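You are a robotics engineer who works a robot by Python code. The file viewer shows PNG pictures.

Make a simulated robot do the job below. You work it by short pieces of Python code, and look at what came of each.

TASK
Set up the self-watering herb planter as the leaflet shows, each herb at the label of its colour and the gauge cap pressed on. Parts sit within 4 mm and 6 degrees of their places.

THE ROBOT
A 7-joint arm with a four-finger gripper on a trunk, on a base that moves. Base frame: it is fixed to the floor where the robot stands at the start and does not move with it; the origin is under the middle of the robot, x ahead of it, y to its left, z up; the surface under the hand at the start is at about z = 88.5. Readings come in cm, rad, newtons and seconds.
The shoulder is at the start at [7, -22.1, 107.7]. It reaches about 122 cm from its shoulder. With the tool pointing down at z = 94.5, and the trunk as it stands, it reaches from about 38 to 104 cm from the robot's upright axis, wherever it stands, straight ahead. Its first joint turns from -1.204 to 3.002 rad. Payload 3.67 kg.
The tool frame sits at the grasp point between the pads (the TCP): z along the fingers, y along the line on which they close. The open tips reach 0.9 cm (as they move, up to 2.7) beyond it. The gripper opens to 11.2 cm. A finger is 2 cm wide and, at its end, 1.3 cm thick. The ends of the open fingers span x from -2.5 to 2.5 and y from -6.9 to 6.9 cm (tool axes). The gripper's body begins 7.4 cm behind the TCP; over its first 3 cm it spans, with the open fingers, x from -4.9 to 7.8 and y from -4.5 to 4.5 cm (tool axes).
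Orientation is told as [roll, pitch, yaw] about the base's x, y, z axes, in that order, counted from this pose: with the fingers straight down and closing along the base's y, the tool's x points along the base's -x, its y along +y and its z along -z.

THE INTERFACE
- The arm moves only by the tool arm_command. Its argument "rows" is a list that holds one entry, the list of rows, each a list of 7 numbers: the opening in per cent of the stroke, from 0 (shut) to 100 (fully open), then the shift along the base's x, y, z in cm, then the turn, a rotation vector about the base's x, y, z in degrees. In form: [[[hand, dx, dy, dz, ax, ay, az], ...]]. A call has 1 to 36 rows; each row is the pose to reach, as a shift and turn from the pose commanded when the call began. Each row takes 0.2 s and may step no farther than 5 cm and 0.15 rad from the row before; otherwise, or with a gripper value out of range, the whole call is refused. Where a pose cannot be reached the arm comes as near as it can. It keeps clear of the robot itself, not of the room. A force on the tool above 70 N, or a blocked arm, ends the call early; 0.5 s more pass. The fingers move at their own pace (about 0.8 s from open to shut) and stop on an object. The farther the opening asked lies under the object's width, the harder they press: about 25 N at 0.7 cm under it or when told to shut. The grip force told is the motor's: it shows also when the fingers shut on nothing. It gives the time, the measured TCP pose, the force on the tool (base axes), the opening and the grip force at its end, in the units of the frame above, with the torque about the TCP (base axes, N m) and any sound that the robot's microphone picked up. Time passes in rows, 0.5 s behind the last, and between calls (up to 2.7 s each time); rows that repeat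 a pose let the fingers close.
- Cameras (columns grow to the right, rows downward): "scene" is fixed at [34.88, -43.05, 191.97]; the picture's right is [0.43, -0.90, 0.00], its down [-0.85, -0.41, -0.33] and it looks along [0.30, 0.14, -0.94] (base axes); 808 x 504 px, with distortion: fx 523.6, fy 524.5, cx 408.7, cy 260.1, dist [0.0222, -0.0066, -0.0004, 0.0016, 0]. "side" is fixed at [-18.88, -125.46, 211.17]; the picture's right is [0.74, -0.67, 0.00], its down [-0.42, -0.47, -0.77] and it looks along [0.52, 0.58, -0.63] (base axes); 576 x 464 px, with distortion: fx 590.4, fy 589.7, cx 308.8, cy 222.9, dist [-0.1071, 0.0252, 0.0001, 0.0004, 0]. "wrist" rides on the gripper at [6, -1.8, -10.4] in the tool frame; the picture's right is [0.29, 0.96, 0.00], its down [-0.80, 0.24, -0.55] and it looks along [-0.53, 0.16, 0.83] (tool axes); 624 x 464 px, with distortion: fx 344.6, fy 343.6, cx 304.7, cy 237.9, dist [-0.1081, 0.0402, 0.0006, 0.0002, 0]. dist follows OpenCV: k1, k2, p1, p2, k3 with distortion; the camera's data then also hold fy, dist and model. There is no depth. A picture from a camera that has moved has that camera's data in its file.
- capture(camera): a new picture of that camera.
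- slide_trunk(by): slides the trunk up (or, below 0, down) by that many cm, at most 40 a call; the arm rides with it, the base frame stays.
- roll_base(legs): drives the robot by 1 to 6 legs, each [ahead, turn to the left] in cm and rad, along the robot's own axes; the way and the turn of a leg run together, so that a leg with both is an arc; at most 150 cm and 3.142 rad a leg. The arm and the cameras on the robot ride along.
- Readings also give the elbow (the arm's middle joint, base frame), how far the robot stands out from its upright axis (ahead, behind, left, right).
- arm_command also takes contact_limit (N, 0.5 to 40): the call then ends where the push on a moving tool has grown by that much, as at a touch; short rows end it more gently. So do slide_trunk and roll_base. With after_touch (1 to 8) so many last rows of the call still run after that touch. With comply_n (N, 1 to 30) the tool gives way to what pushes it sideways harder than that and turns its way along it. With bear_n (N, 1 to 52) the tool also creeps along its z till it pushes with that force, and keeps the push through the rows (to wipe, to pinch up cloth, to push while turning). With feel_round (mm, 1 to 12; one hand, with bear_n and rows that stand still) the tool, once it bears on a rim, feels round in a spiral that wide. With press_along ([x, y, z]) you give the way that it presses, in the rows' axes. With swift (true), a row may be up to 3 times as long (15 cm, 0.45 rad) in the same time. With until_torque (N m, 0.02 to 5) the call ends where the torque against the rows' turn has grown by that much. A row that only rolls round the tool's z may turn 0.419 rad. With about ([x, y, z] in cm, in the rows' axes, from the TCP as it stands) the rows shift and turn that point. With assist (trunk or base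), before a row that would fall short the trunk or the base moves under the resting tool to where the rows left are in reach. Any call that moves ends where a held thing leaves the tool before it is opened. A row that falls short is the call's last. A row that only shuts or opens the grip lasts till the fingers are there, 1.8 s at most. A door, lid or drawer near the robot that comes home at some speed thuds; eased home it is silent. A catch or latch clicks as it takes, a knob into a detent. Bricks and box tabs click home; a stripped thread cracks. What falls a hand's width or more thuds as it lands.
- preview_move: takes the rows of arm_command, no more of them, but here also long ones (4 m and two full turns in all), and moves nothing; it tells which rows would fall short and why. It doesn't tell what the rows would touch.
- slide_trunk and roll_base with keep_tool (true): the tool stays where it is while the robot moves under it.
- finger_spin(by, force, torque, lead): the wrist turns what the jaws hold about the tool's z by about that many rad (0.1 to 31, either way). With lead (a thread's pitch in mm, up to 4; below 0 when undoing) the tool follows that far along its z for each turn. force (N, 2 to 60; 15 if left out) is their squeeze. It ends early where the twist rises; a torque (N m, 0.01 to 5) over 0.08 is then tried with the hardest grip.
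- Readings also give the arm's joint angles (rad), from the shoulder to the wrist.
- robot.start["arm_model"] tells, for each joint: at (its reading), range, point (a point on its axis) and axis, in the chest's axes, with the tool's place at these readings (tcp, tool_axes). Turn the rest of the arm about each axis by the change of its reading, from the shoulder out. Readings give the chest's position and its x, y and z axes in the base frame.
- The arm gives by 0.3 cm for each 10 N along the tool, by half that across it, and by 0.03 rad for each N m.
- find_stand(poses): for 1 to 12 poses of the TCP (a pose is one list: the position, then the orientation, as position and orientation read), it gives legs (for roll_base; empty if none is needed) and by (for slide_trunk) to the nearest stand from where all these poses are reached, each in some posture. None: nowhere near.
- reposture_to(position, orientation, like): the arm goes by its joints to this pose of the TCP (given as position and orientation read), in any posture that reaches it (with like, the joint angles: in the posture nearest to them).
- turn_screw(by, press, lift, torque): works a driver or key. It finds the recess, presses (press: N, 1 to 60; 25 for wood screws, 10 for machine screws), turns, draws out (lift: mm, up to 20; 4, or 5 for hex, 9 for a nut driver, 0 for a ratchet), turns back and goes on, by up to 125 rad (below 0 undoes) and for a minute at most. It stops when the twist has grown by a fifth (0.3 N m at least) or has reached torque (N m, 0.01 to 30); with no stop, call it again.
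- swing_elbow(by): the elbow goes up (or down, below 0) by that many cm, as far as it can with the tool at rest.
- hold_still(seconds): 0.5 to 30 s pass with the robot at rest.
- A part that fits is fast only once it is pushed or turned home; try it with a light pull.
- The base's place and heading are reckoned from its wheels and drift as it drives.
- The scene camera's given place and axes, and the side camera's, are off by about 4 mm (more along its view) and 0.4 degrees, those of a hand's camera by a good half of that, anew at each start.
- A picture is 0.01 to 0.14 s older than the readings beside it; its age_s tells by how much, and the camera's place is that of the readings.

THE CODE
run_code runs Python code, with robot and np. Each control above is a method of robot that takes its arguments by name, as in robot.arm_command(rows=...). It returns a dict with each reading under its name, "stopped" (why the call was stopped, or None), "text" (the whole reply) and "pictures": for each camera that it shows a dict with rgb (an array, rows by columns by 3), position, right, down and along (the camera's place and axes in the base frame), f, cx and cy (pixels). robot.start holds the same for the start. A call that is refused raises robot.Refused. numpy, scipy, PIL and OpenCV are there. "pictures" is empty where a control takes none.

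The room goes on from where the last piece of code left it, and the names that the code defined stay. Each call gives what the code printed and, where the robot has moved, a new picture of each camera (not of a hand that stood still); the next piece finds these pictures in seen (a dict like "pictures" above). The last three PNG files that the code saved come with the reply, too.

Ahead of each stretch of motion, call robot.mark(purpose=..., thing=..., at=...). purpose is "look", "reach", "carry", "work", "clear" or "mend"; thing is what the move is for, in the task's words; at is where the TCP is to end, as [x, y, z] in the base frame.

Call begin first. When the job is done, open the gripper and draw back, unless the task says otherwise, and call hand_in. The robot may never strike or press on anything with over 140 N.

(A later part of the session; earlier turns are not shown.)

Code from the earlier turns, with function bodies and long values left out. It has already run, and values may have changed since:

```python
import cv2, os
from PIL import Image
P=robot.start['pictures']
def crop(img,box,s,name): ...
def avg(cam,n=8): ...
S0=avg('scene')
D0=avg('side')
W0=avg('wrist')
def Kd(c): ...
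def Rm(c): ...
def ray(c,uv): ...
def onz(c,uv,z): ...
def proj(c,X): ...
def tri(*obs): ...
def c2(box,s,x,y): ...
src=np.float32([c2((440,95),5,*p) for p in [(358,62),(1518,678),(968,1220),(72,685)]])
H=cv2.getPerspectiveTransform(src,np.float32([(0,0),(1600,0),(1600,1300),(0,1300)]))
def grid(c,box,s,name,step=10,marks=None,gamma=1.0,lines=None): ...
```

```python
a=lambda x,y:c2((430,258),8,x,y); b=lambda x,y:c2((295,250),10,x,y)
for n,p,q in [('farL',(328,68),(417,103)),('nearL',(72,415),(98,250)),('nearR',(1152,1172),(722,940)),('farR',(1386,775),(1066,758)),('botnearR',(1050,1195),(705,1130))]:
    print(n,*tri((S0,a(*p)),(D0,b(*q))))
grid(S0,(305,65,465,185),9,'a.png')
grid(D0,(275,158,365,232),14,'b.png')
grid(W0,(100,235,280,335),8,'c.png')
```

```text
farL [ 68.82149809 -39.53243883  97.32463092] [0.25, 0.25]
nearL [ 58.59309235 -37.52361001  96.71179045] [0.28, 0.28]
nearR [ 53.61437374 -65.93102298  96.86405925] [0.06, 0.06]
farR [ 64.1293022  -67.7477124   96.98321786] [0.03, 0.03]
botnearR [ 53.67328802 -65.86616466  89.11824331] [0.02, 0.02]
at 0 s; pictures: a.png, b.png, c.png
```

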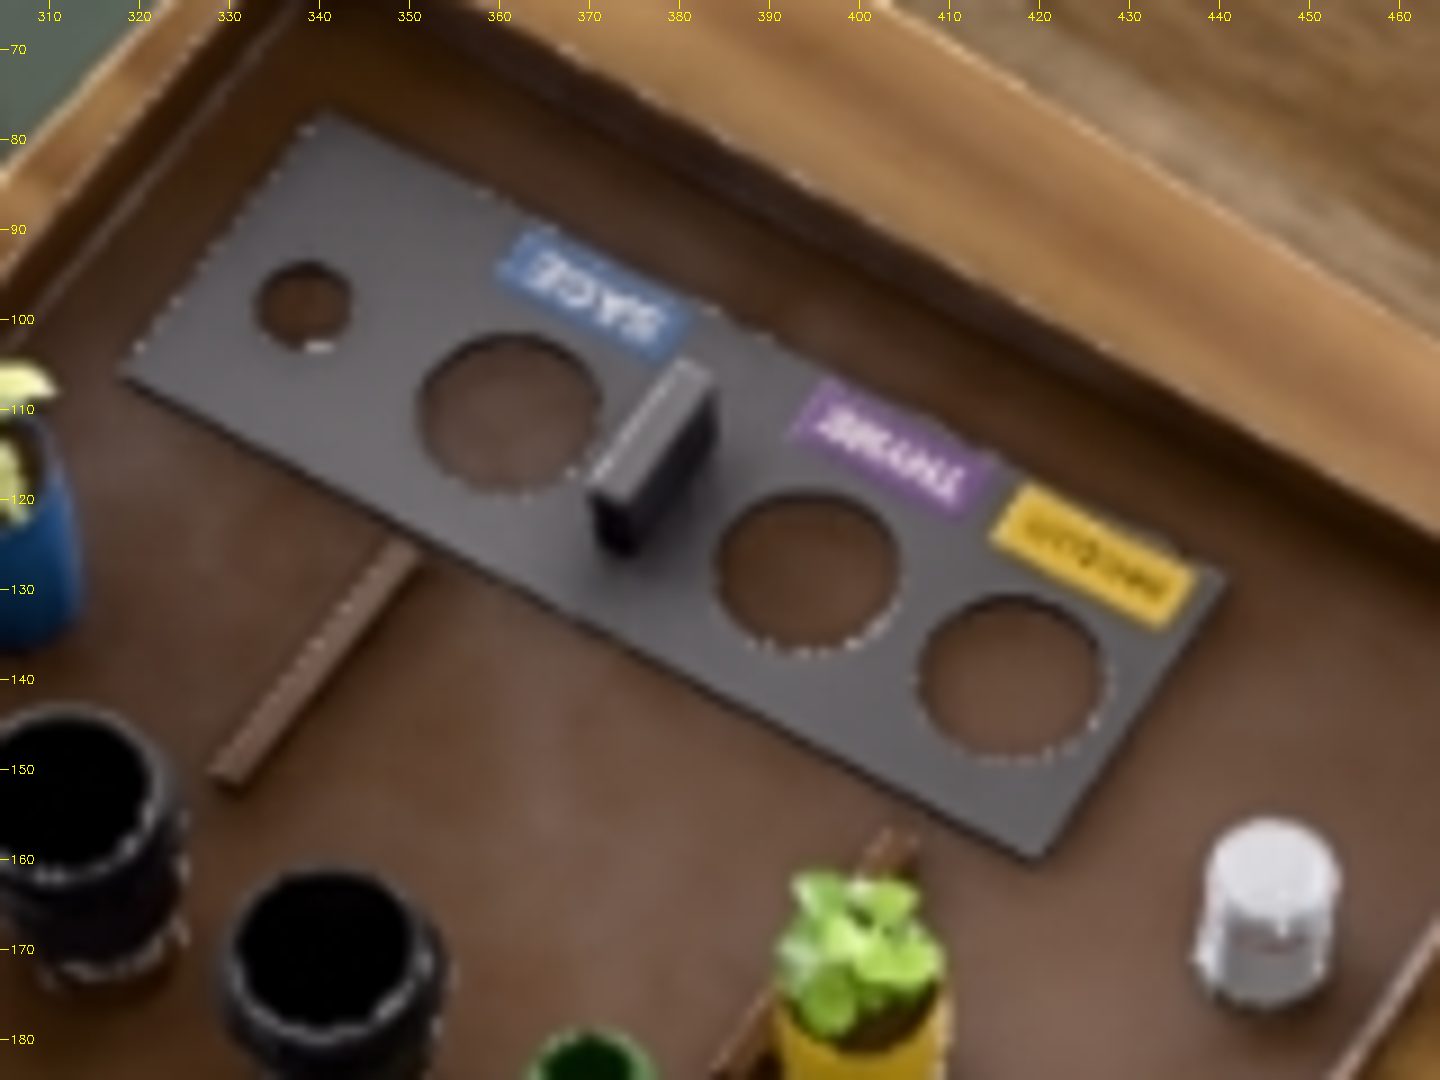

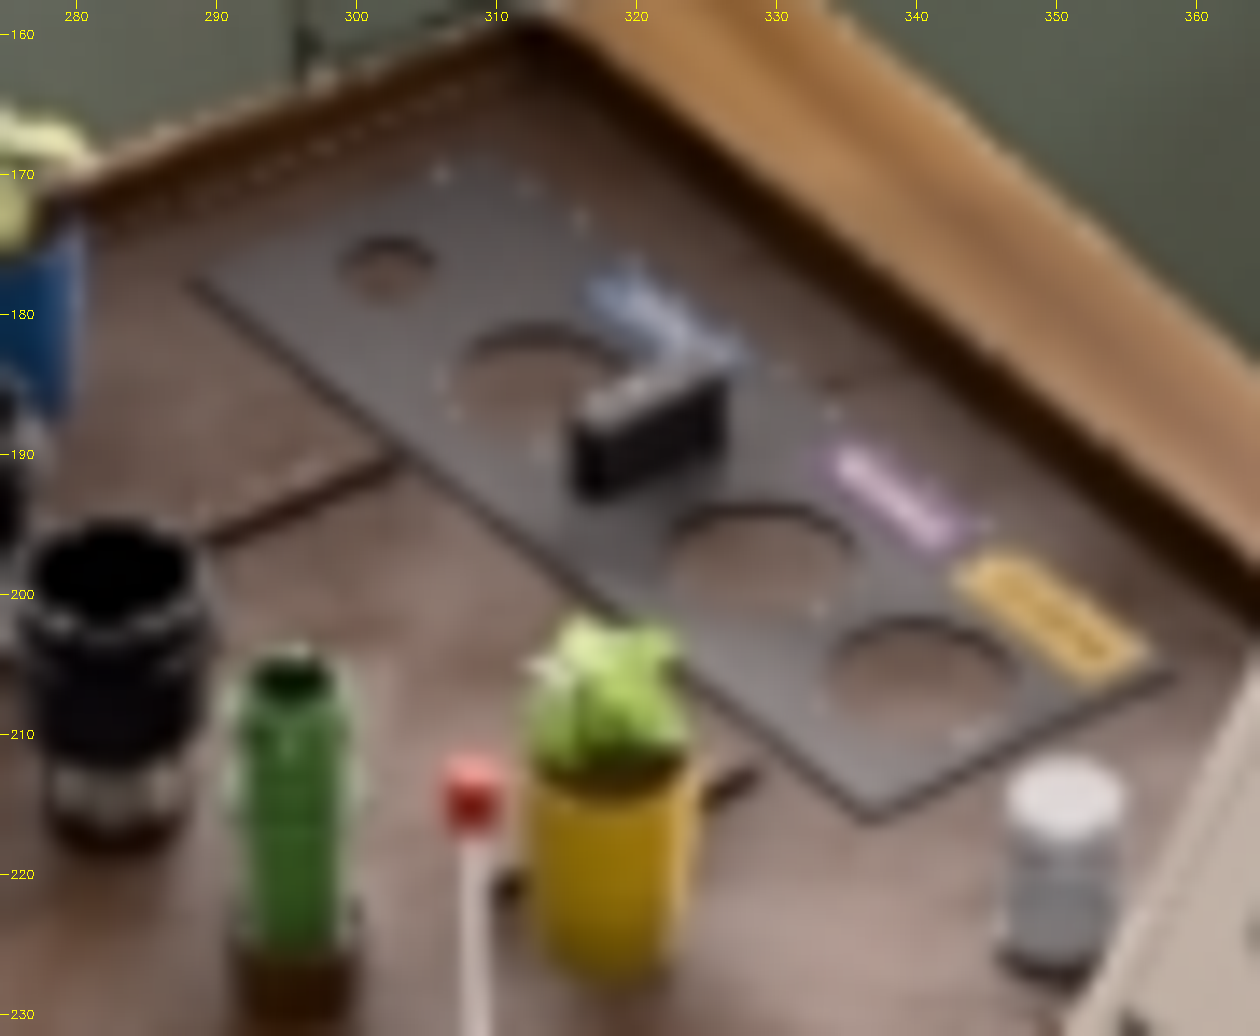

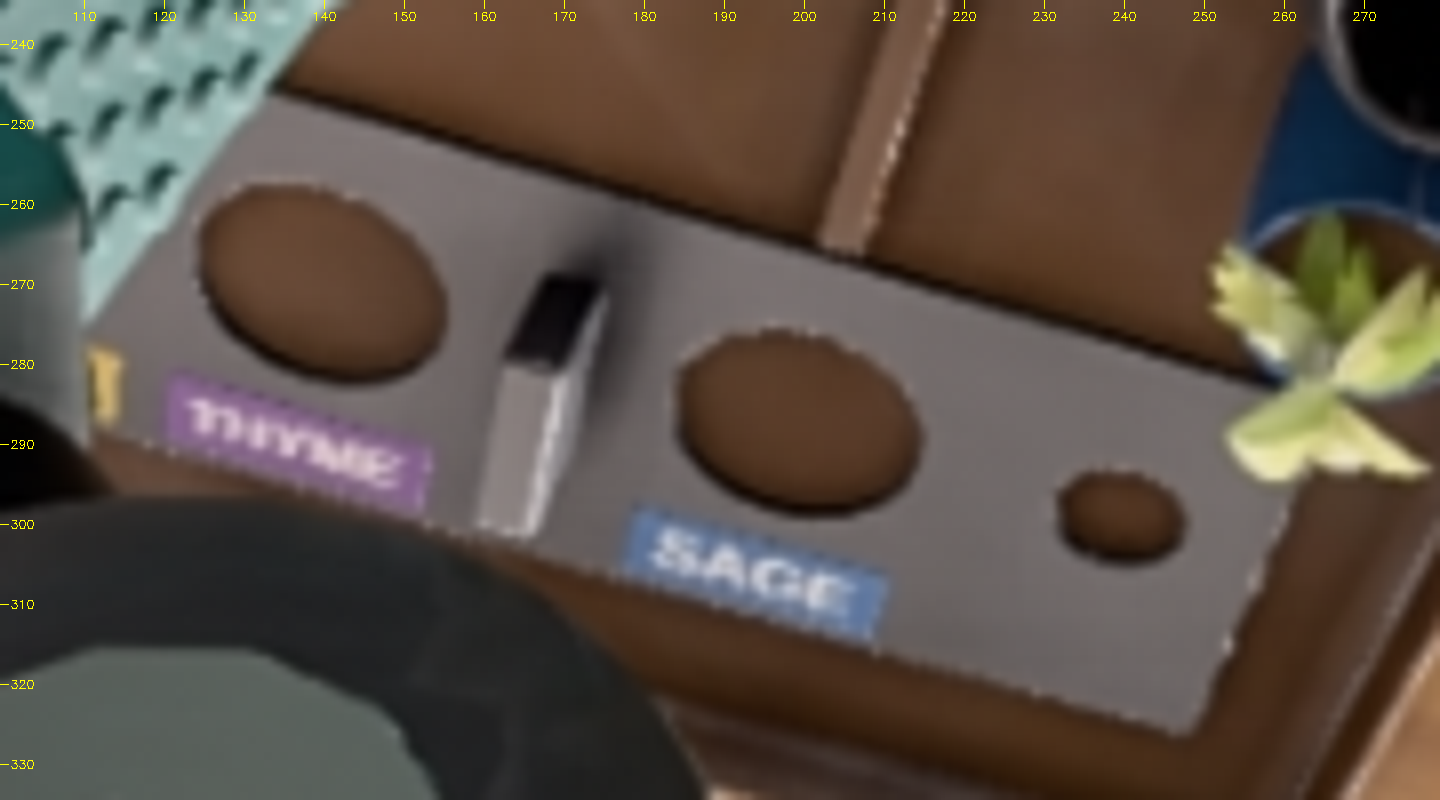

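```python
a=lambda x,y:c2((305,65),9,x,y); b=lambda x,y:c2((275,158),14,x,y); w=lambda x,y:c2((100,235),8,x,y)
np.set_printoptions(precision=2,suppress=True,linewidth=150)
OB={
'gh':dict(S=a(304,306),D=b(387,266),W=w(1122,517)),
'h_sage':dict(S=a(509,413),D=b(545,380),W=w(799,423)),
'h_thy':dict(S=a(808,571),D=b(761,562),W=w(324,283)),
'h_yel':dict(S=a(1012,677),D=b(922,679)),
'c_farL':dict(S=a(330,110),D=b(480,158),W=w(1192,740)),
'c_nearL':dict(S=a(120,372),D=b(188,278)),
'c_nearR':dict(S=a(1036,858),D=b(873,818)),
'c_farR':dict(S=a(1226,572),D=b(1180,671)),
'fin_near':dict(S=a(606,492),D=b(584,420),W=w(531,365)),
'fin_far':dict(S=a(697,364),D=b(712,352),W=w(503,533)),
}
C={'S':S0,'D':D0,'W':W0}
for n,o in OB.items():
    print(n,*tri(*[(C[k],v) for k,v in o.items()]), '| SW', tri((S0,o['S']),(W0,o['W'])) if 'W' in o else '')
grid(S0,(240,95,430,235),8,'a.png')
grid(D0,(222,160,342,250),12,'b.png')
grid(W0,(120,125,350,300),6,'c.png',gamma=.6)
```

```text
gh [94.7   4.32 90.93] [0.62, 0.41, 0.41] | SW (array([95.91,  4.52, 89.47]), [0.28, 0.28])
h_sage [94.39 -1.8  90.72] [0.5, 0.32, 0.43] | SW (array([95.22, -1.78, 89.62]), [0.29, 0.29])
h_thy [ 93.65 -10.56  90.49] [0.52, 0.34, 0.27] | SW (array([ 94.35, -10.7 ,  89.7 ]), [0.24, 0.24])
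h_yel [ 92.95 -16.78  91.08] [0.3, 0.3] | SW 
c_farL [100.33   6.75  90.68] [0.74, 0.58, 0.23] | SW (array([101.87,   7.01,  89.2 ]), [0.15, 0.15])
c_nearL [90.9   7.43 91.11] [0.54, 0.54] | SW 
c_nearR [ 88.92 -19.34  90.53] [0.32, 0.32] | SW 
c_farR [ 98.29 -20.16  90.54] [0.31, 0.31] | SW 
fin_near [91.92 -6.02 93.14] [0.52, 0.32, 0.31] | SW (array([92.6 , -6.1 , 92.38]), [0.29, 0.29])
fin_far [96.05 -6.29 93.27] [0.63, 0.43, 0.36] | SW (array([97.02, -6.39, 92.22]), [0.27, 0.27])
at 0 s; pictures: a.png, b.png, c.png
```

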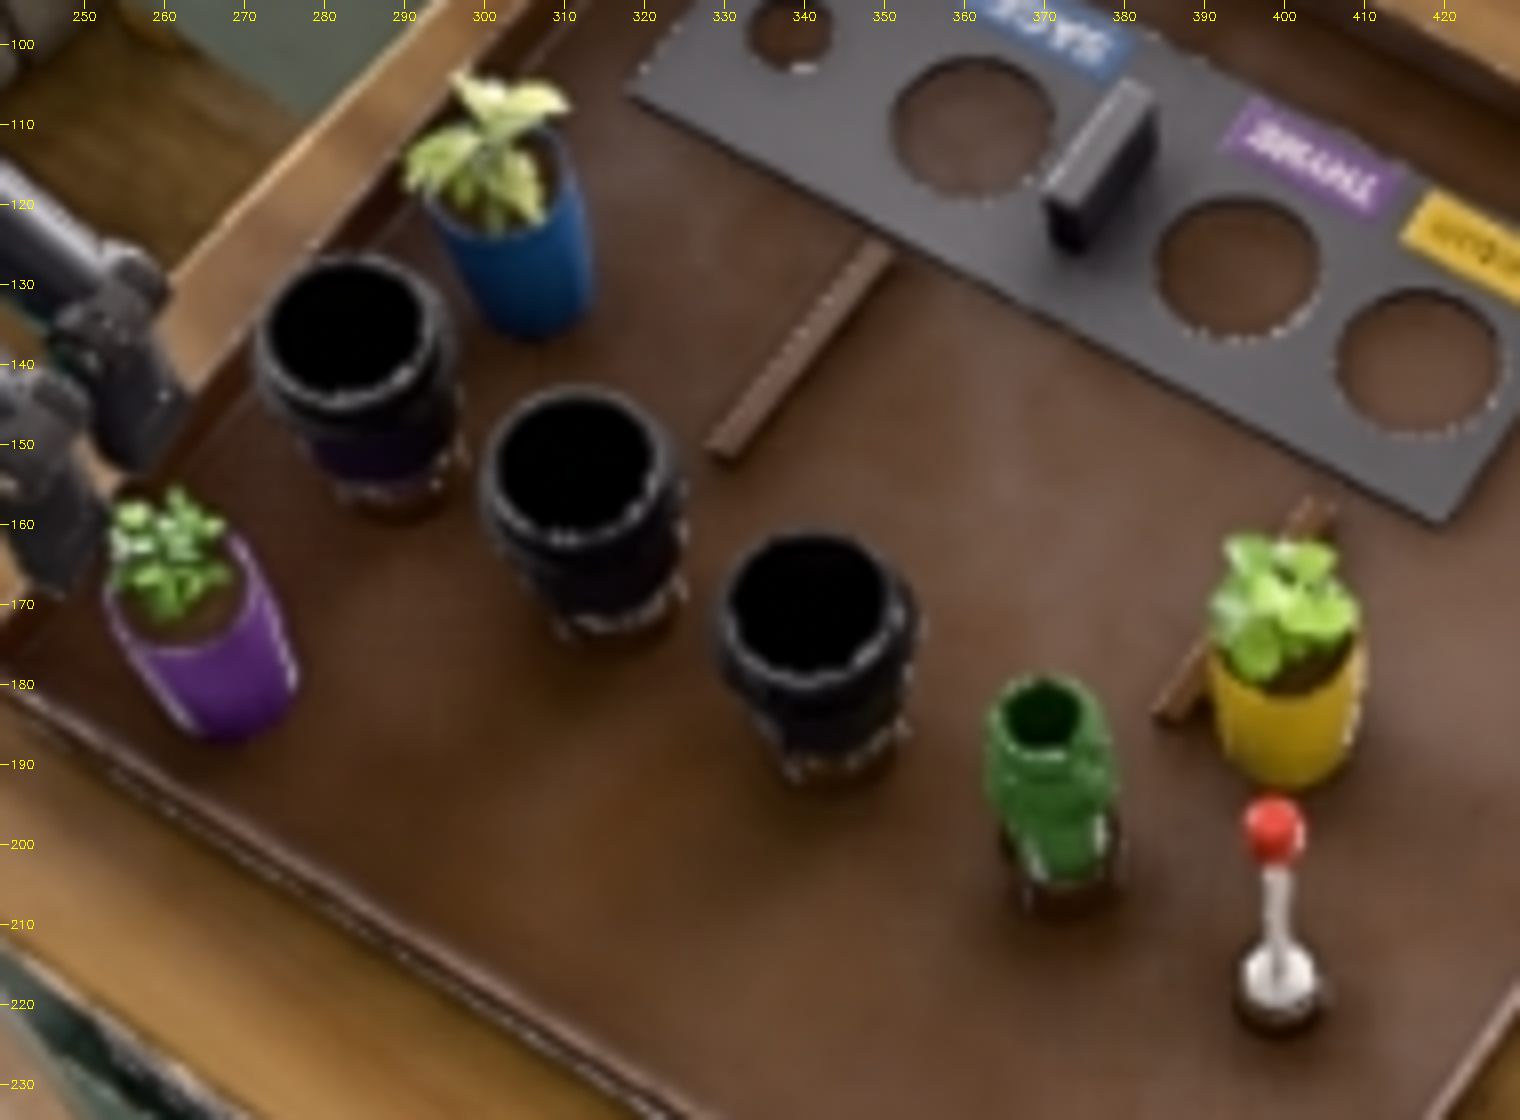

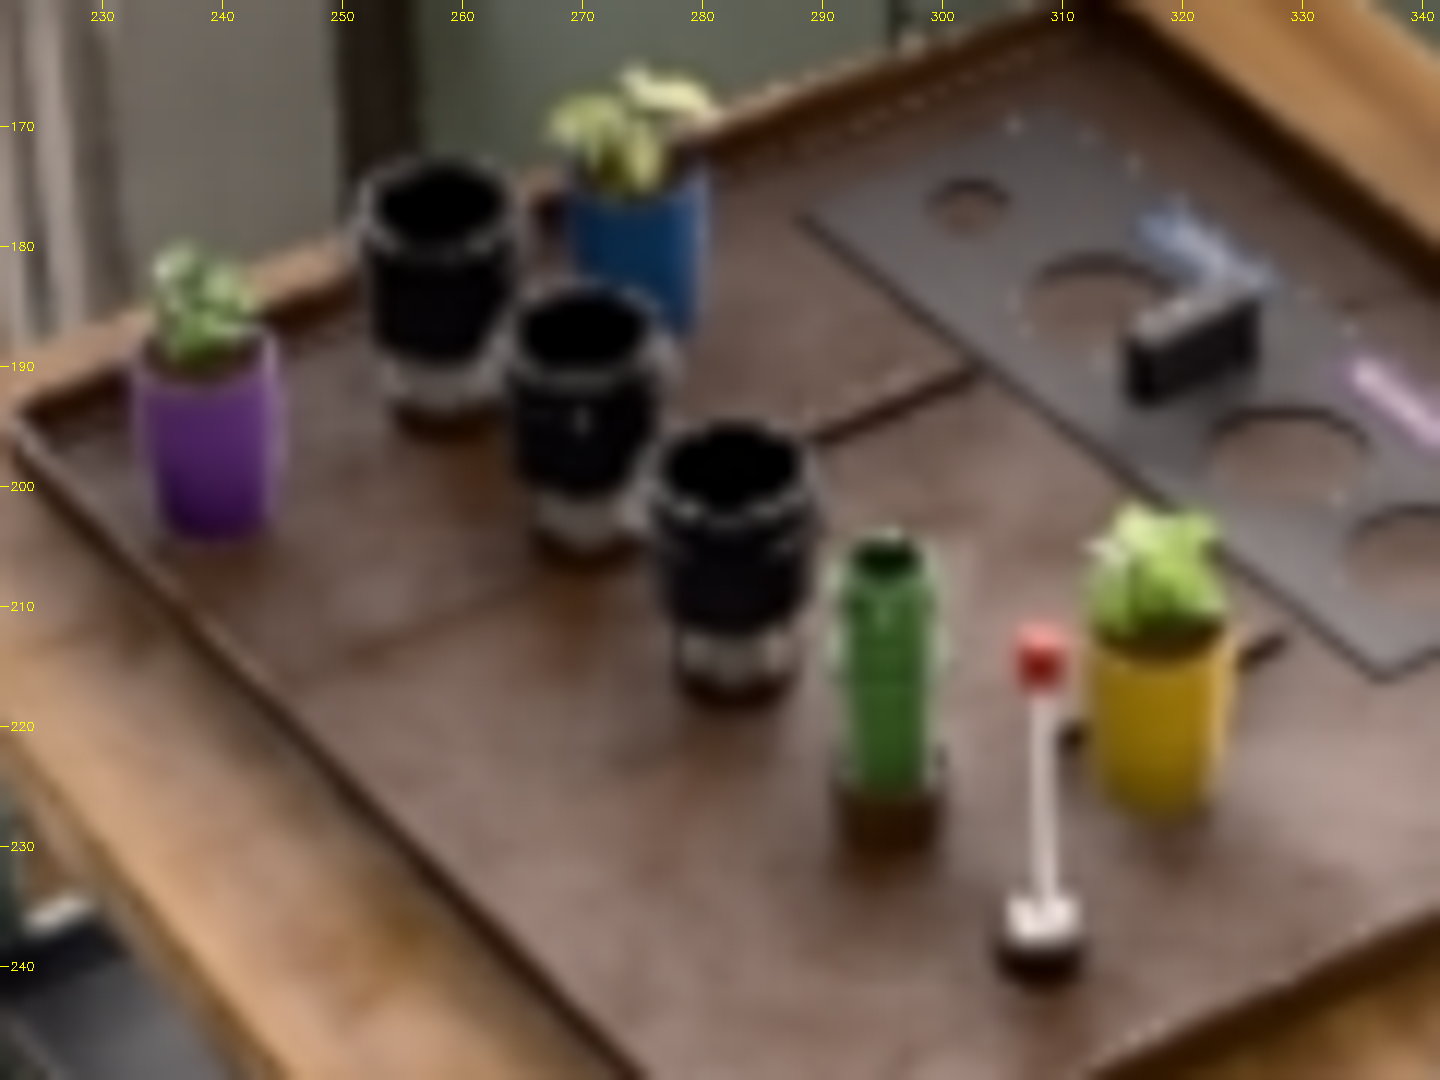

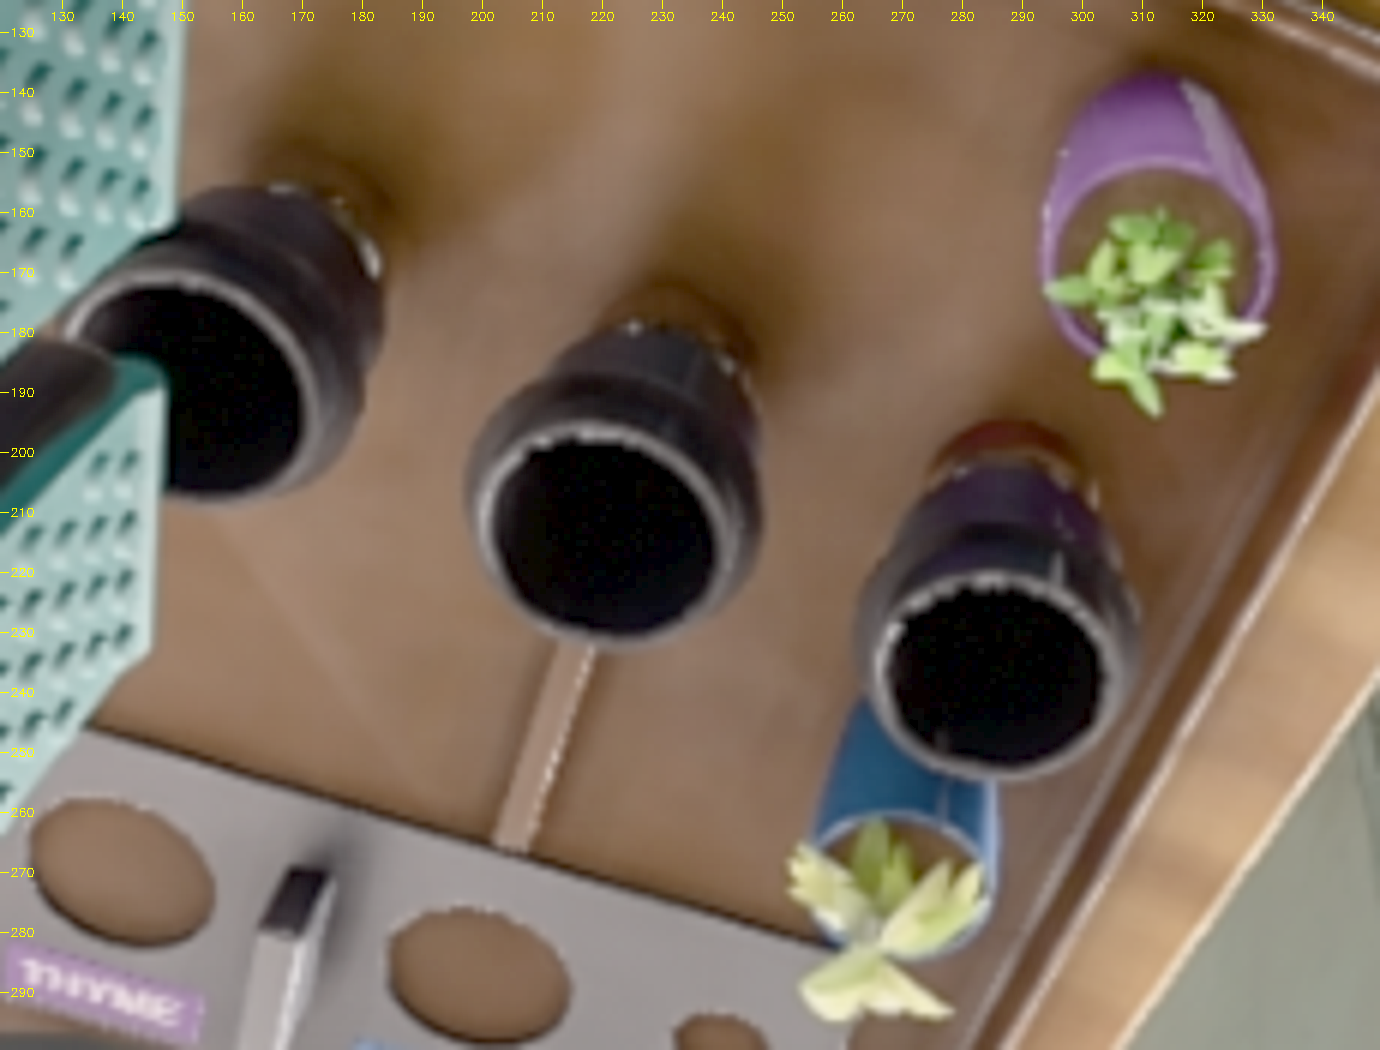

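```python
from scipy.optimize import least_squares
from scipy.spatial.transform import Rotation as Rot
a2=lambda x,y:c2((240,95),8,x,y); b2=lambda x,y:c2((222,160),12,x,y); w2=lambda x,y:c2((120,125),6,x,y)
at=lambda x,y:c2((430,258),8,x,y); bt=lambda x,y:c2((295,250),10,x,y)
OB.update({
'cupA':dict(S=a2(346,328),D=b2(441,204),W=w2(995,675)),
'cupB':dict(S=a2(576,463),D=b2(585,328),W=w2(606,536)),
'cupC':dict(S=a2(808,605),D=b2(732,467)),
'tube':dict(S=a2(1043,715),D=b2(886,560)),
'red':dict(S=a2(1274,830),D=b2(1042,661)),
'floatb':dict(S=a2(1279,976),D=b2(1044,914)),
'captop':dict(S=a(1273,870),D=b(1065,798)),
'purple':dict(S=a2(178,588),D=b2(204,353),W=w2(1158,264)),
'blue':dict(S=a2(495,176),D=b2(638,170),W=w2(902,885)),
'yellow':dict(S=a2(1287,635),D=b2(1162,622)),
't_farL':dict(S=at(328,68),D=bt(417,103)),
't_nearL':dict(S=at(72,415),D=bt(98,250)),
't_nearR':dict(S=at(1152,1172),D=bt(722,940)),
't_farR':dict(S=at(1386,775),D=bt(1066,758)),
'leafTL':dict(S=c2((440,95),5,358,60),D=c2((200,140),5,922,140)),
'leafTR':dict(S=c2((440,95),5,1518,678),D=c2((200,140),5,1478,540)),
'leafBR':dict(S=c2((440,95),5,968,1220),D=c2((200,140),5,1187,1016)),
'leafBL':dict(S=c2((440,95),5,72,685),D=c2((200,140),5,703,577)),
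'tabNL':dict(S=(207.3,186.3),D=(203.5,197.5),W=(428,122.5)),
})
def adj(c,p):
    R=Rot.from_rotvec(p[3:]).as_matrix()@Rm(c)
    o=dict(c); o['position']=np.array(c['position'])+p[:3]@Rm(c); o['right'],o['down'],o['along']=R; return o
names=list(OB)
X0=np.array([tri(*[(C[k],v) for k,v in OB[n].items()])[0] for n in names])
def res(x):
    cs={k:adj(C[k],x[i*6:i*6+6]) for i,k in enumerate('SDW')}
    X=x[18:].reshape(-1,3); r=[]
    for n,p in zip(names,X):
        for k,uv in OB[n].items(): r+=list((proj(cs[k],p)-uv)/(0.4 if n not in('purple','blue','yellow','tabNL') else 1))
    for i,s in enumerate([1,1,.55]): r+=list(x[i*6:i*6+3]/(np.array([.25,.25,.4])*s))+list(x[i*6+3:i*6+6]/(np.radians(.3)*s))
    return np.array(r)
sol=least_squares(res,np.r_[np.zeros(18),X0.ravel()],loss='soft_l1')
for i in range(3): print(sol.x[i*6:i*6+3],np.degrees(sol.x[i*6+3:i*6+6]))
PT=dict(zip(names,sol.x[18:].reshape(-1,3)))
for n in names: print(n,PT[n])
print(np.abs(sol.fun).max(),sol.fun.std())
```

```text
[-0.06  0.14 -0.2 ] [ 0.2  -0.08  0.54]
[0.05 0.08 0.15] [ 0.17 -0.15 -0.06]
[0.   0.05 0.01] [-0.06  0.   -0.03]
gh [95.    4.34 90.04]
h_sage [94.59 -1.86 89.91]
h_thy [ 93.9  -10.71  89.79]
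h_yel [ 93.47 -16.65  89.72]
c_farL [100.71   6.78  89.89]
c_nearL [91.29  7.7  89.76]
c_nearR [ 89.34 -19.31  89.29]
c_farR [ 98.98 -19.99  89.06]
fin_near [92.12 -6.14 92.47]
fin_far [96.34 -6.4  92.51]
cupA [77.8  7.2 96.7]
cupB [77.06 -0.07 96.5 ]
cupC [76.14 -7.48 96.51]
tube [ 75.37 -14.78  98.  ]
red [ 74.63 -21.65  99.13]
floatb [ 74.5  -21.76  90.81]
captop [ 89.24 -25.48  93.62]
purple [69.94  7.86 95.18]
blue [84.54  6.94 94.88]
yellow [ 81.72 -18.43  94.71]
t_farL [ 68.96 -39.87  96.62]
t_nearL [ 58.59 -37.96  96.2 ]
t_nearR [ 53.62 -66.48  96.56]
t_farR [ 64.23 -68.23  96.52]
leafTL [ 92.   -34.93 115.14]
leafTR [ 86.99 -76.63 114.88]
leafBR [ 72.35 -74.66  88.6 ]
leafBL [ 77.25 -33.3   88.88]
tabNL [63.26 19.9  88.11]
1.7866720326011925 0.4292829839374417
at 0 s; pictures: none, as the robot has not moved
```

```python
R0=np.diag([-1.,1,-1])
def Rtool(o): return Rot.from_euler('xyz',o).as_matrix()@R0
st=robot.start
def toolcam(c,r):
    R=Rtool(r['orientation']); o=dict(c)
    o['position']=R.T@(np.array(c['position'])-r['position'])
    for k in('right','down','along'): o[k]=R.T@c[k]
    return o
WT=toolcam(W0,st); print(WT['position'],WT['right'],WT['down'],WT['along'])
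def onplane(c,uv,n,d):
    v=ray(c,uv)[0]; p=np.array(c['position']); n=np.array(n,float); return p+v*(d-n@p)/(n@v)
w4=lambda x,y:c2((0,60),4,x,y)
for p in [(606,183),(598,400),(252,378),(586,515),(580,694),(440,790)]:
    print(p,onplane(WT,w4(*p),(0,1,0),-5.6))
grid(W0,(400,180,624,430),5,'a.png',gamma=.7)
grid(W0,(0,80,200,320),5,'b.png',gamma=.7)
for rows in ([[[35,30.8,-11.5,-24.8,0,0,-4],[10,30.8,-11.5,-10,0,0,-4],[10,15,-30,-8,0,0,-95],[10,-1.5,-58.3,-12,0,0,-170],[10,-1.5,-58.3,-19,0,0,-189.8]]],):
    print(robot.preview_move(rows=rows)['text'])
```

```text
[  6.05  -1.97 -10.21] [0.29 0.96 0.  ] [-0.8   0.24 -0.55] [-0.53  0.16  0.83]
(606, 183) [ 2.76 -5.6  -0.13]
(598, 400) [ 0.98 -5.6   0.01]
(252, 378) [ 2.86 -5.6  -4.43]
(586, 515) [-0.01 -5.6  -0.1 ]
(580, 694) [-1.89 -5.6  -0.04]
(440, 790) [-0.91 -5.6  -2.72]
every row is in reach
at 0 s; pictures: scene, wrist, side, a.png, b.png
```

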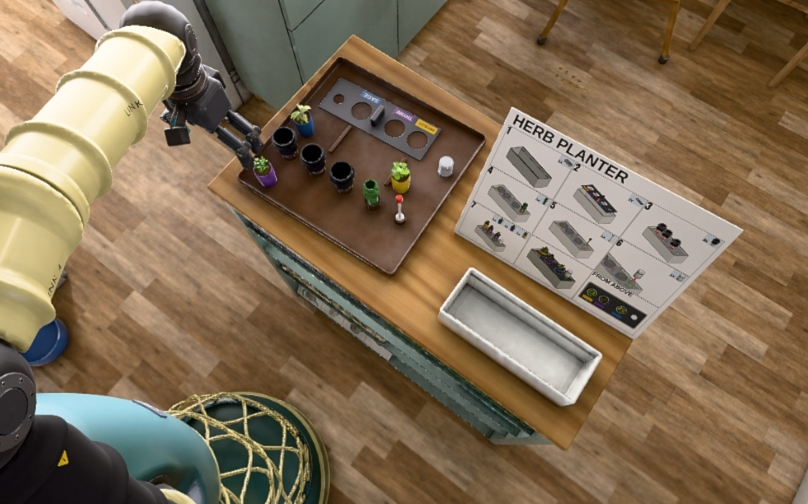

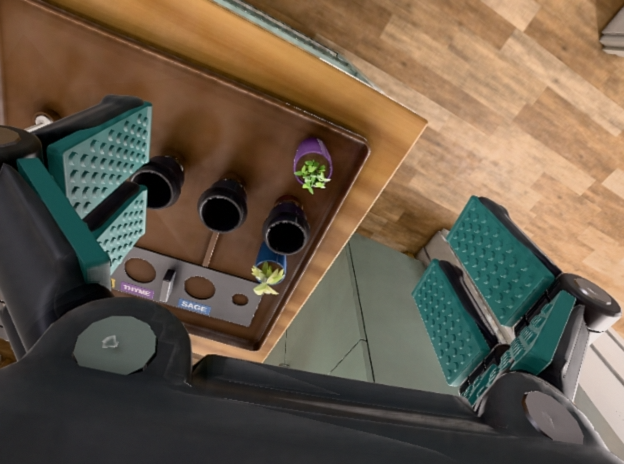

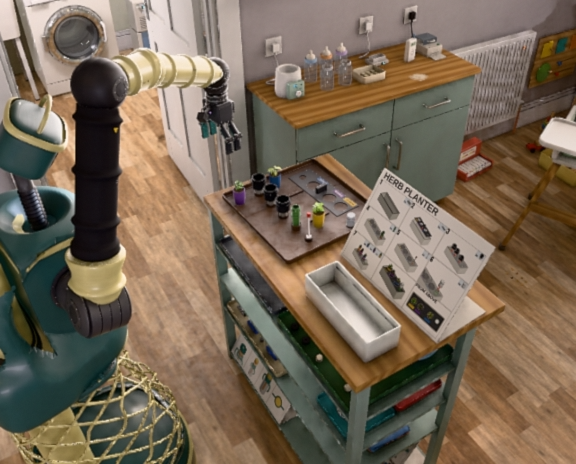

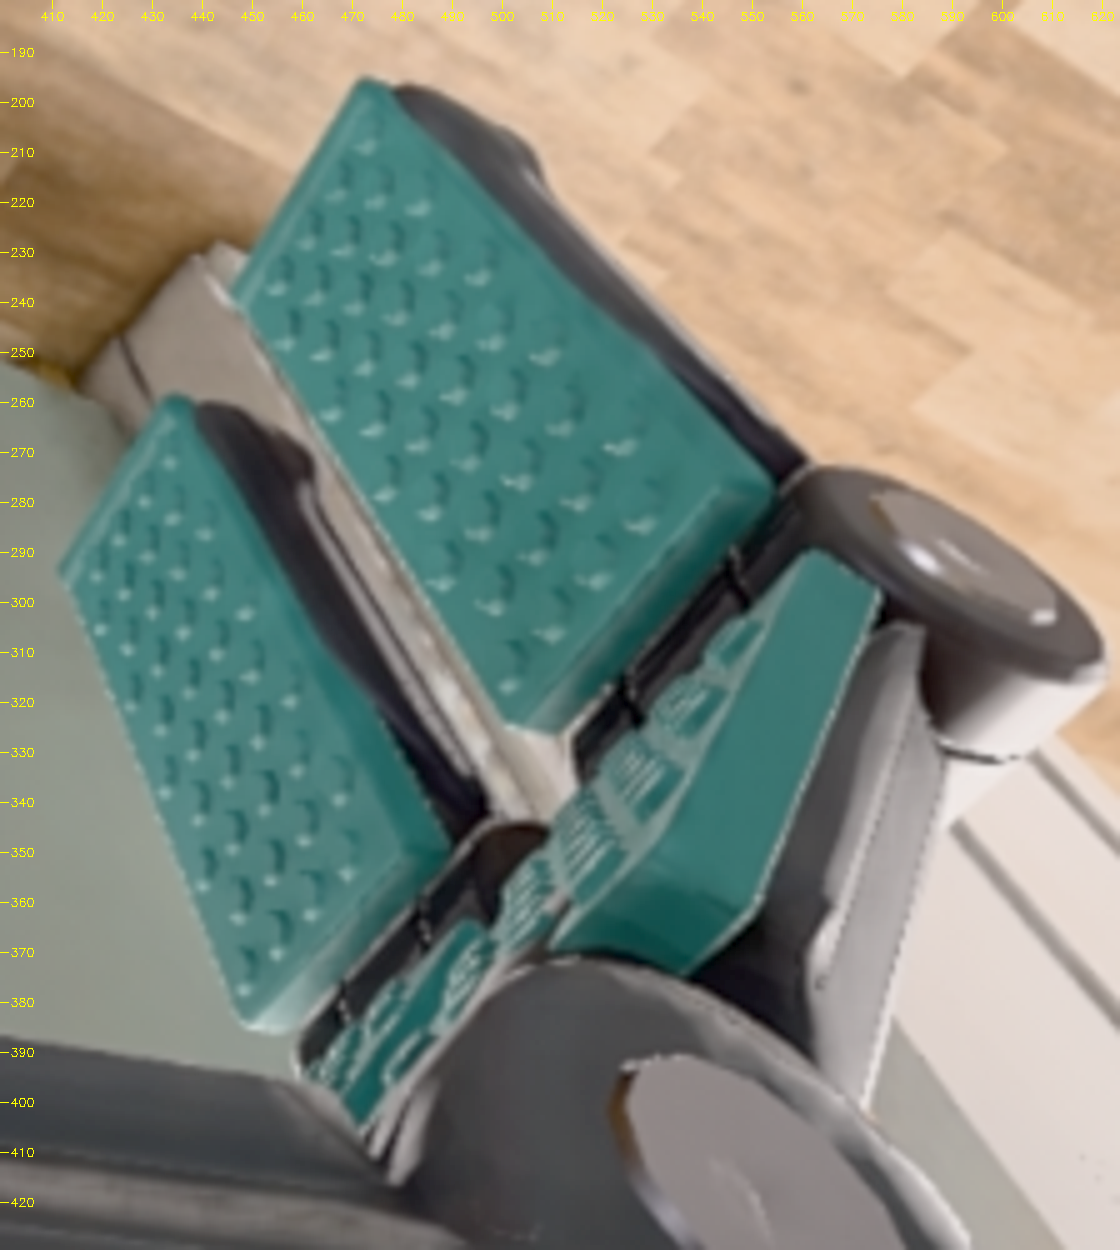

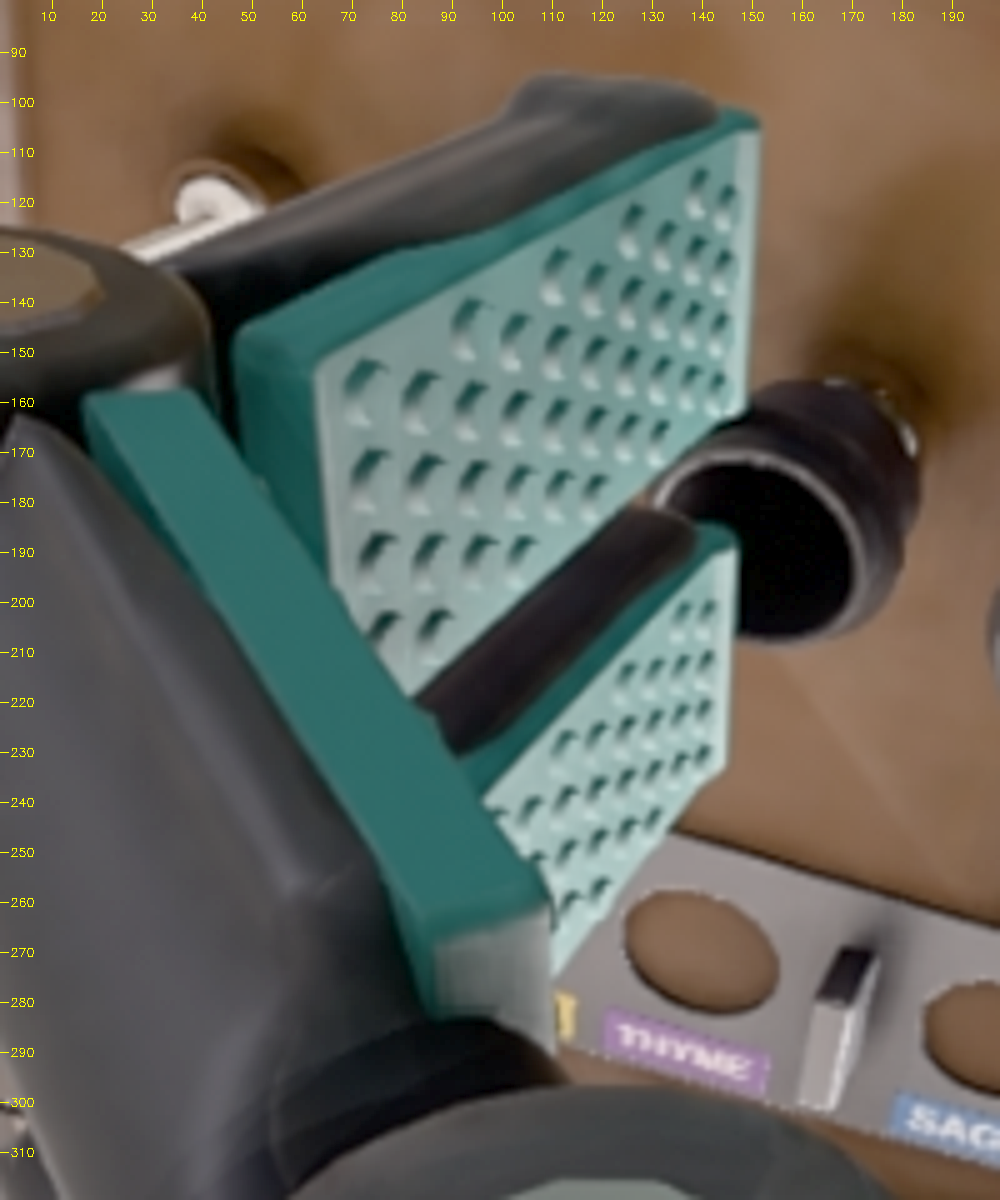

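```python
r=robot.capture(camera='wrist'); print(r['text']); print(r.keys())
c=r['pictures']['wrist']; print(c['position'],W0['position'],st['pictures']['wrist']['position'])
T=toolcam(st['pictures']['wrist'],st); np.set_printoptions(precision=3); print(T['position'],T['right'],T['down'],T['along'])
ra=lambda x,y:c2((400,180),5,x,y); rb=lambda x,y:c2((0,80),5,x,y)
PADS=[(rb(759,130),(1,-1,'o')),(rb(747,415),(1,-1,'i')),(rb(737,548),(-1,-1,'i')),(rb(727,766),(-1,-1,'o')),
(ra(360,80),(1,1,'o')),(ra(230,300),(1,1,'i')),(ra(163,398),(-1,1,'i')),(ra(58,572),(-1,1,'o'))]
for uv,(sx,sy,k) in PADS: print(sx,sy,k,onplane(T,uv,(0,1,0),sy*5.6),onplane(T,uv,(0,0,1),0.9))
```

```text
taken
dict_keys(['stopped', 'text', 'taken', 'pictures'])
[ 57.42   3.26 127.77] [ 57.42   3.26 127.77] [ 57.42   3.26 127.77]
[  6.052  -1.974 -10.206] [0.287 0.958 0.   ] [-0.797  0.239 -0.554] [-0.531  0.159  0.832]
1 -1 o [ 2.744 -5.6   -0.106] [ 2.415 -5.961  0.9  ]
1 -1 i [ 0.873 -5.6    0.02 ] [ 0.428 -5.912  0.9  ]
-1 -1 i [-0.083 -5.6   -0.019] [-0.637 -5.927  0.9  ]
-1 -1 o [-1.897 -5.6   -0.003] [-2.6   -5.921  0.9  ]
1 1 o [2.454 5.6   1.096] [2.516 5.469 0.9  ]
1 1 i [0.421 5.6   1.04 ] [0.492 5.505 0.9  ]
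-1 1 i [-0.663  5.6    1.113] [-0.537  5.458  0.9  ]
-1 1 o [-2.654  5.6    1.052] [-2.536  5.498  0.9  ]
at 0 s; pictures: none, as the robot has not moved
```

```python
from scipy.interpolate import PchipInterpolator
CMD=dict(p=np.array(st['position'],float),yaw=0.0,h=100.0)
LOG=[]
def show(r):
    print('pos',r['position'],'ori',np.degrees(r['orientation']),'F',r['ft_force'],'T',r['wrist_torque'],'w',r['gripper_width'],'gf',r['gripper_force'],'q',r['joint angles'],'stop',r['stopped'],'| cmd',CMD['p'],CMD['yaw'])
    for l in r['text'].split('\n'):
        if not l.split(':')[0] in('clock','position','orientation','ft_force','wrist_torque','gripper_width','gripper_force','joint angles','elbow','robot x, y, heading','stands out','chest position','chest axes','trunk travel left (down, up)'): print('  >',l)
def plan(wps,vmax=4.0,wmax=8.0,nmin=2):
    # wps: list of (x,y,z,yaw,hand); smooth monotone spline, eased
    W=np.array([[*CMD['p'],CMD['yaw'],CMD['h']]]+[list(w) for w in wps],float)
    cost=lambda d:np.maximum(np.linalg.norm(d[:,:3],axis=1)/vmax,np.abs(d[:,3])/wmax)
    s=np.r_[0,np.cumsum(np.maximum(cost(np.diff(W,axis=0)),1e-3))]
    Q=PchipInterpolator(s,W)(np.linspace(0,s[-1],600))
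    L=np.r_[0,np.cumsum(np.maximum(cost(np.diff(Q,axis=0)),1e-9))]
    n=max(nmin,int(np.ceil(L[-1])))
    while True:
        v=np.minimum(1,np.minimum((np.arange(n)+1)/2.5,(n-np.arange(n))/3.0))
        if v.sum()>=L[-1]: break
        n+=1
    t=np.cumsum(v)/v.sum()*L[-1]
    return np.array([np.interp(t,L,Q[:,k]) for k in range(5)]).T
def torows(A):
    rows=[]
    for x,y,z,yaw,h in A:
        rv=np.degrees(Rot.from_euler('z',yaw-CMD['yaw'],degrees=True).as_rotvec())
        rows.append([float(np.clip(h,0,100)),*[float(v) for v in np.array([x,y,z])-CMD['p']],0.,0.,float(rv[2])])
    return rows
def send(A,**kw):
    A=np.array(A,float); assert len(A)<=36,len(A)
    r=robot.arm_command(rows=[torows(A)],**kw)
    CMD['h']=A[-1,4]
    if r['stopped'] or 'bear_n' in kw or 'comply_n' in kw:
        CMD['p']=np.array(r['position'],float); y=np.degrees(r['orientation'][2]); CMD['yaw']=y+360*round((A[-1,3]-y)/360)
    else: CMD['p']=A[-1,:3].copy(); CMD['yaw']=A[-1,3]
    LOG.append((dict(CMD),{k:v for k,v in r.items() if k!='pictures'})); show(r); return r
def go(*wps,vmax=4.0,wmax=8.0,**kw): return send(plan(wps,vmax,wmax),**kw)
VIEWS={}
def snap(name,r,n=4):
    c=avg('wrist',n); c['r']={k:v for k,v in r.items() if k!='pictures'}; c['cmd']=dict(CMD); VIEWS[name]=c
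    print(name,'cam in tool',toolcam(c,r)['position']); return c
W0['r']=st; W0['cmd']=dict(CMD); VIEWS['w0']=W0
robot.mark(purpose='reach',thing='planter deck',at=[94.25,-6.27,92.8])
r=go((85,-3.0,108,-3,70))
W1=snap('w1',r)
grid(W1,(0,0,624,400),2,'a.png',step=50)
```

```text
pos [84.74, -3.1, 107.74] ori [-0.057  0.229 -3.037] F [-0.4, -0.7, -0.5] T [0.01, -0.03, -0.01] w 7.87 gf 0.1 q [2.48, -0.103, 0.251, 1.33, -0.079, -1.154, 0.349] stop None | cmd [ 85.  -3. 108.] -3.0
  > joints allow a turn about the tool's z of: [0.873, -3.84]
w1 cam in tool [  5.869  -1.892 -10.115]
at 2 s; pictures: scene, wrist, side, a.png
```

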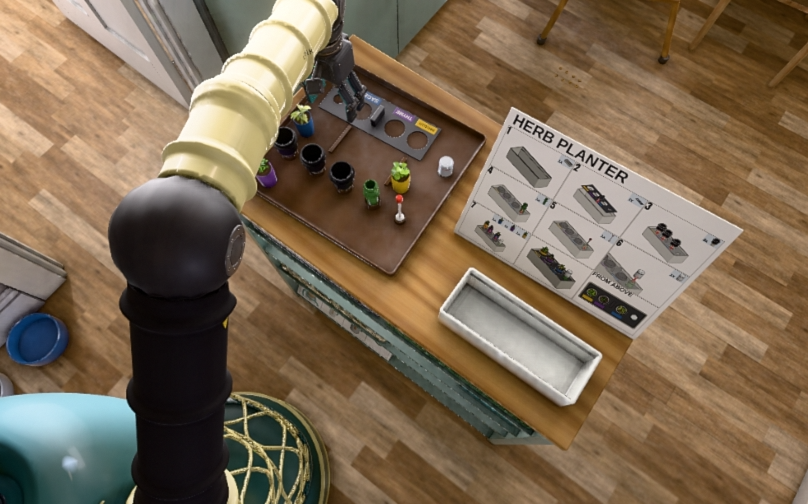

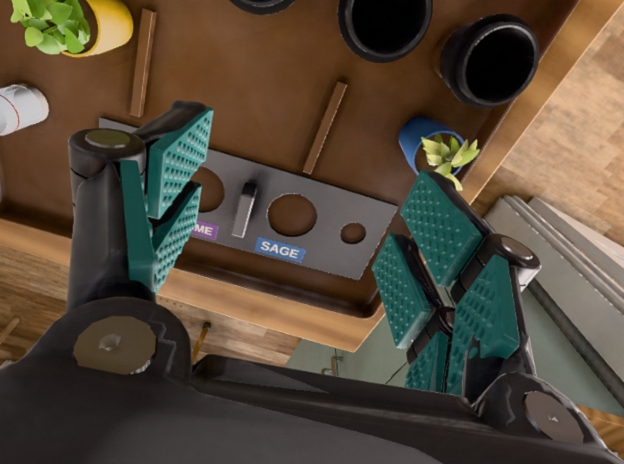

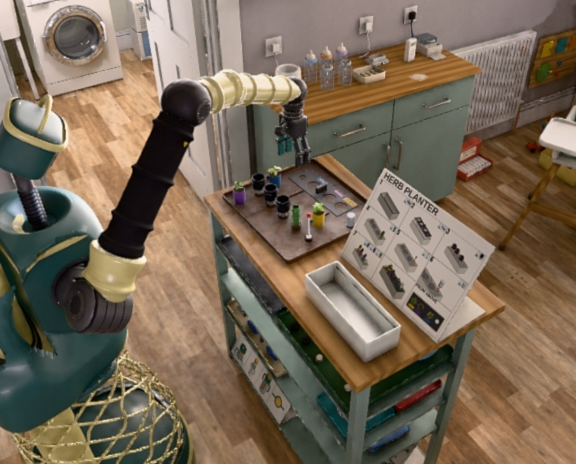

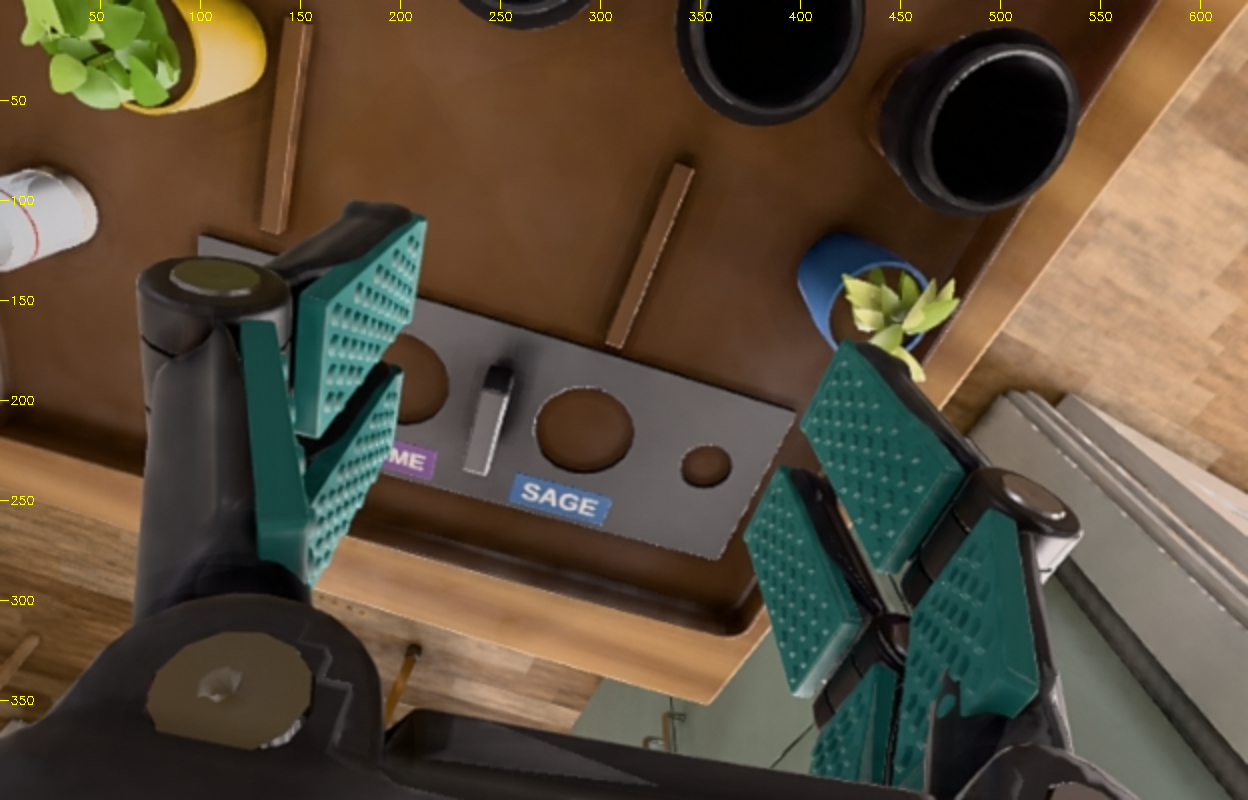

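```python
def prev(A):
    return robot.preview_move(rows=[torows(np.array(A,float))])['text']
p=CMD['p']
print('cw in place',prev([[*p,y,70] for y in range(-15,-230,-15)]))
print('ccw in place',prev([[*p,y,70] for y in range(15,240,15)]))
A=[[94.25,-6.27,92.8,-4,10],[94.25,-6.27,104,-4,10]]+[[94.25+(61-94.25)*t,-6.27+(-53+6.27)*t,108,-4-186*t,10] for t in np.linspace(.1,1,10)]+[[62,-53,98.5,-190,10]]
print('A',prev(A))
A=[[94.25,-6.27,105,y,10] for y in (45,90,135,176)]+[[94.25,-6.27,92.8,176,10],[94.25,-6.27,104,176,10]]+[[94.25+(61-94.25)*t,-6.27+(-53+6.27)*t,108,176-186*t,10] for t in np.linspace(.1,1,10)]+[[62,-53,98.5,-10,10]]
print('B',prev(A))
for n,c in VIEWS.items():
    R=Rm(c).T@Rm(T)  # tool axes from camera axes
    print(n,c['position']-R@np.array([6,-1.8,-10.4]),c['r']['position'],c['cmd']['p'],np.degrees(Rot.from_matrix(R@R0).as_euler('xyz')))
grid(W1,(180,140,410,290),6,'a.png')
```

```text
cw in place would fall short: row 12, 13 (row 12: the arm would meet the robot's body; short by 0.0 cm and 0.262 rad; another posture of the arm reaches the last pose; with assist the robot looks for a place from which the rows are in reach)
ccw in place would fall short: row 12, 13 (row 12: the arm would meet the robot's body; short by 0.0 cm and 0.244 rad; another posture of the arm reaches the last pose; with assist the robot looks for a place from which the rows are in reach)
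A every row is in reach
B every row is in reach
w0 [ 63.429   5.066 117.376] [63.48, 5.24, 117.57] [ 63.48   5.24 117.57] [ 0.    -0.057  0.057]
w1 [ 84.866  -3.197 107.456] [84.74, -3.1, 107.74] [ 85.  -3. 108.] [ 0.007  0.237 -3.128]
at 2 s; pictures: scene, wrist, side, a.png
```

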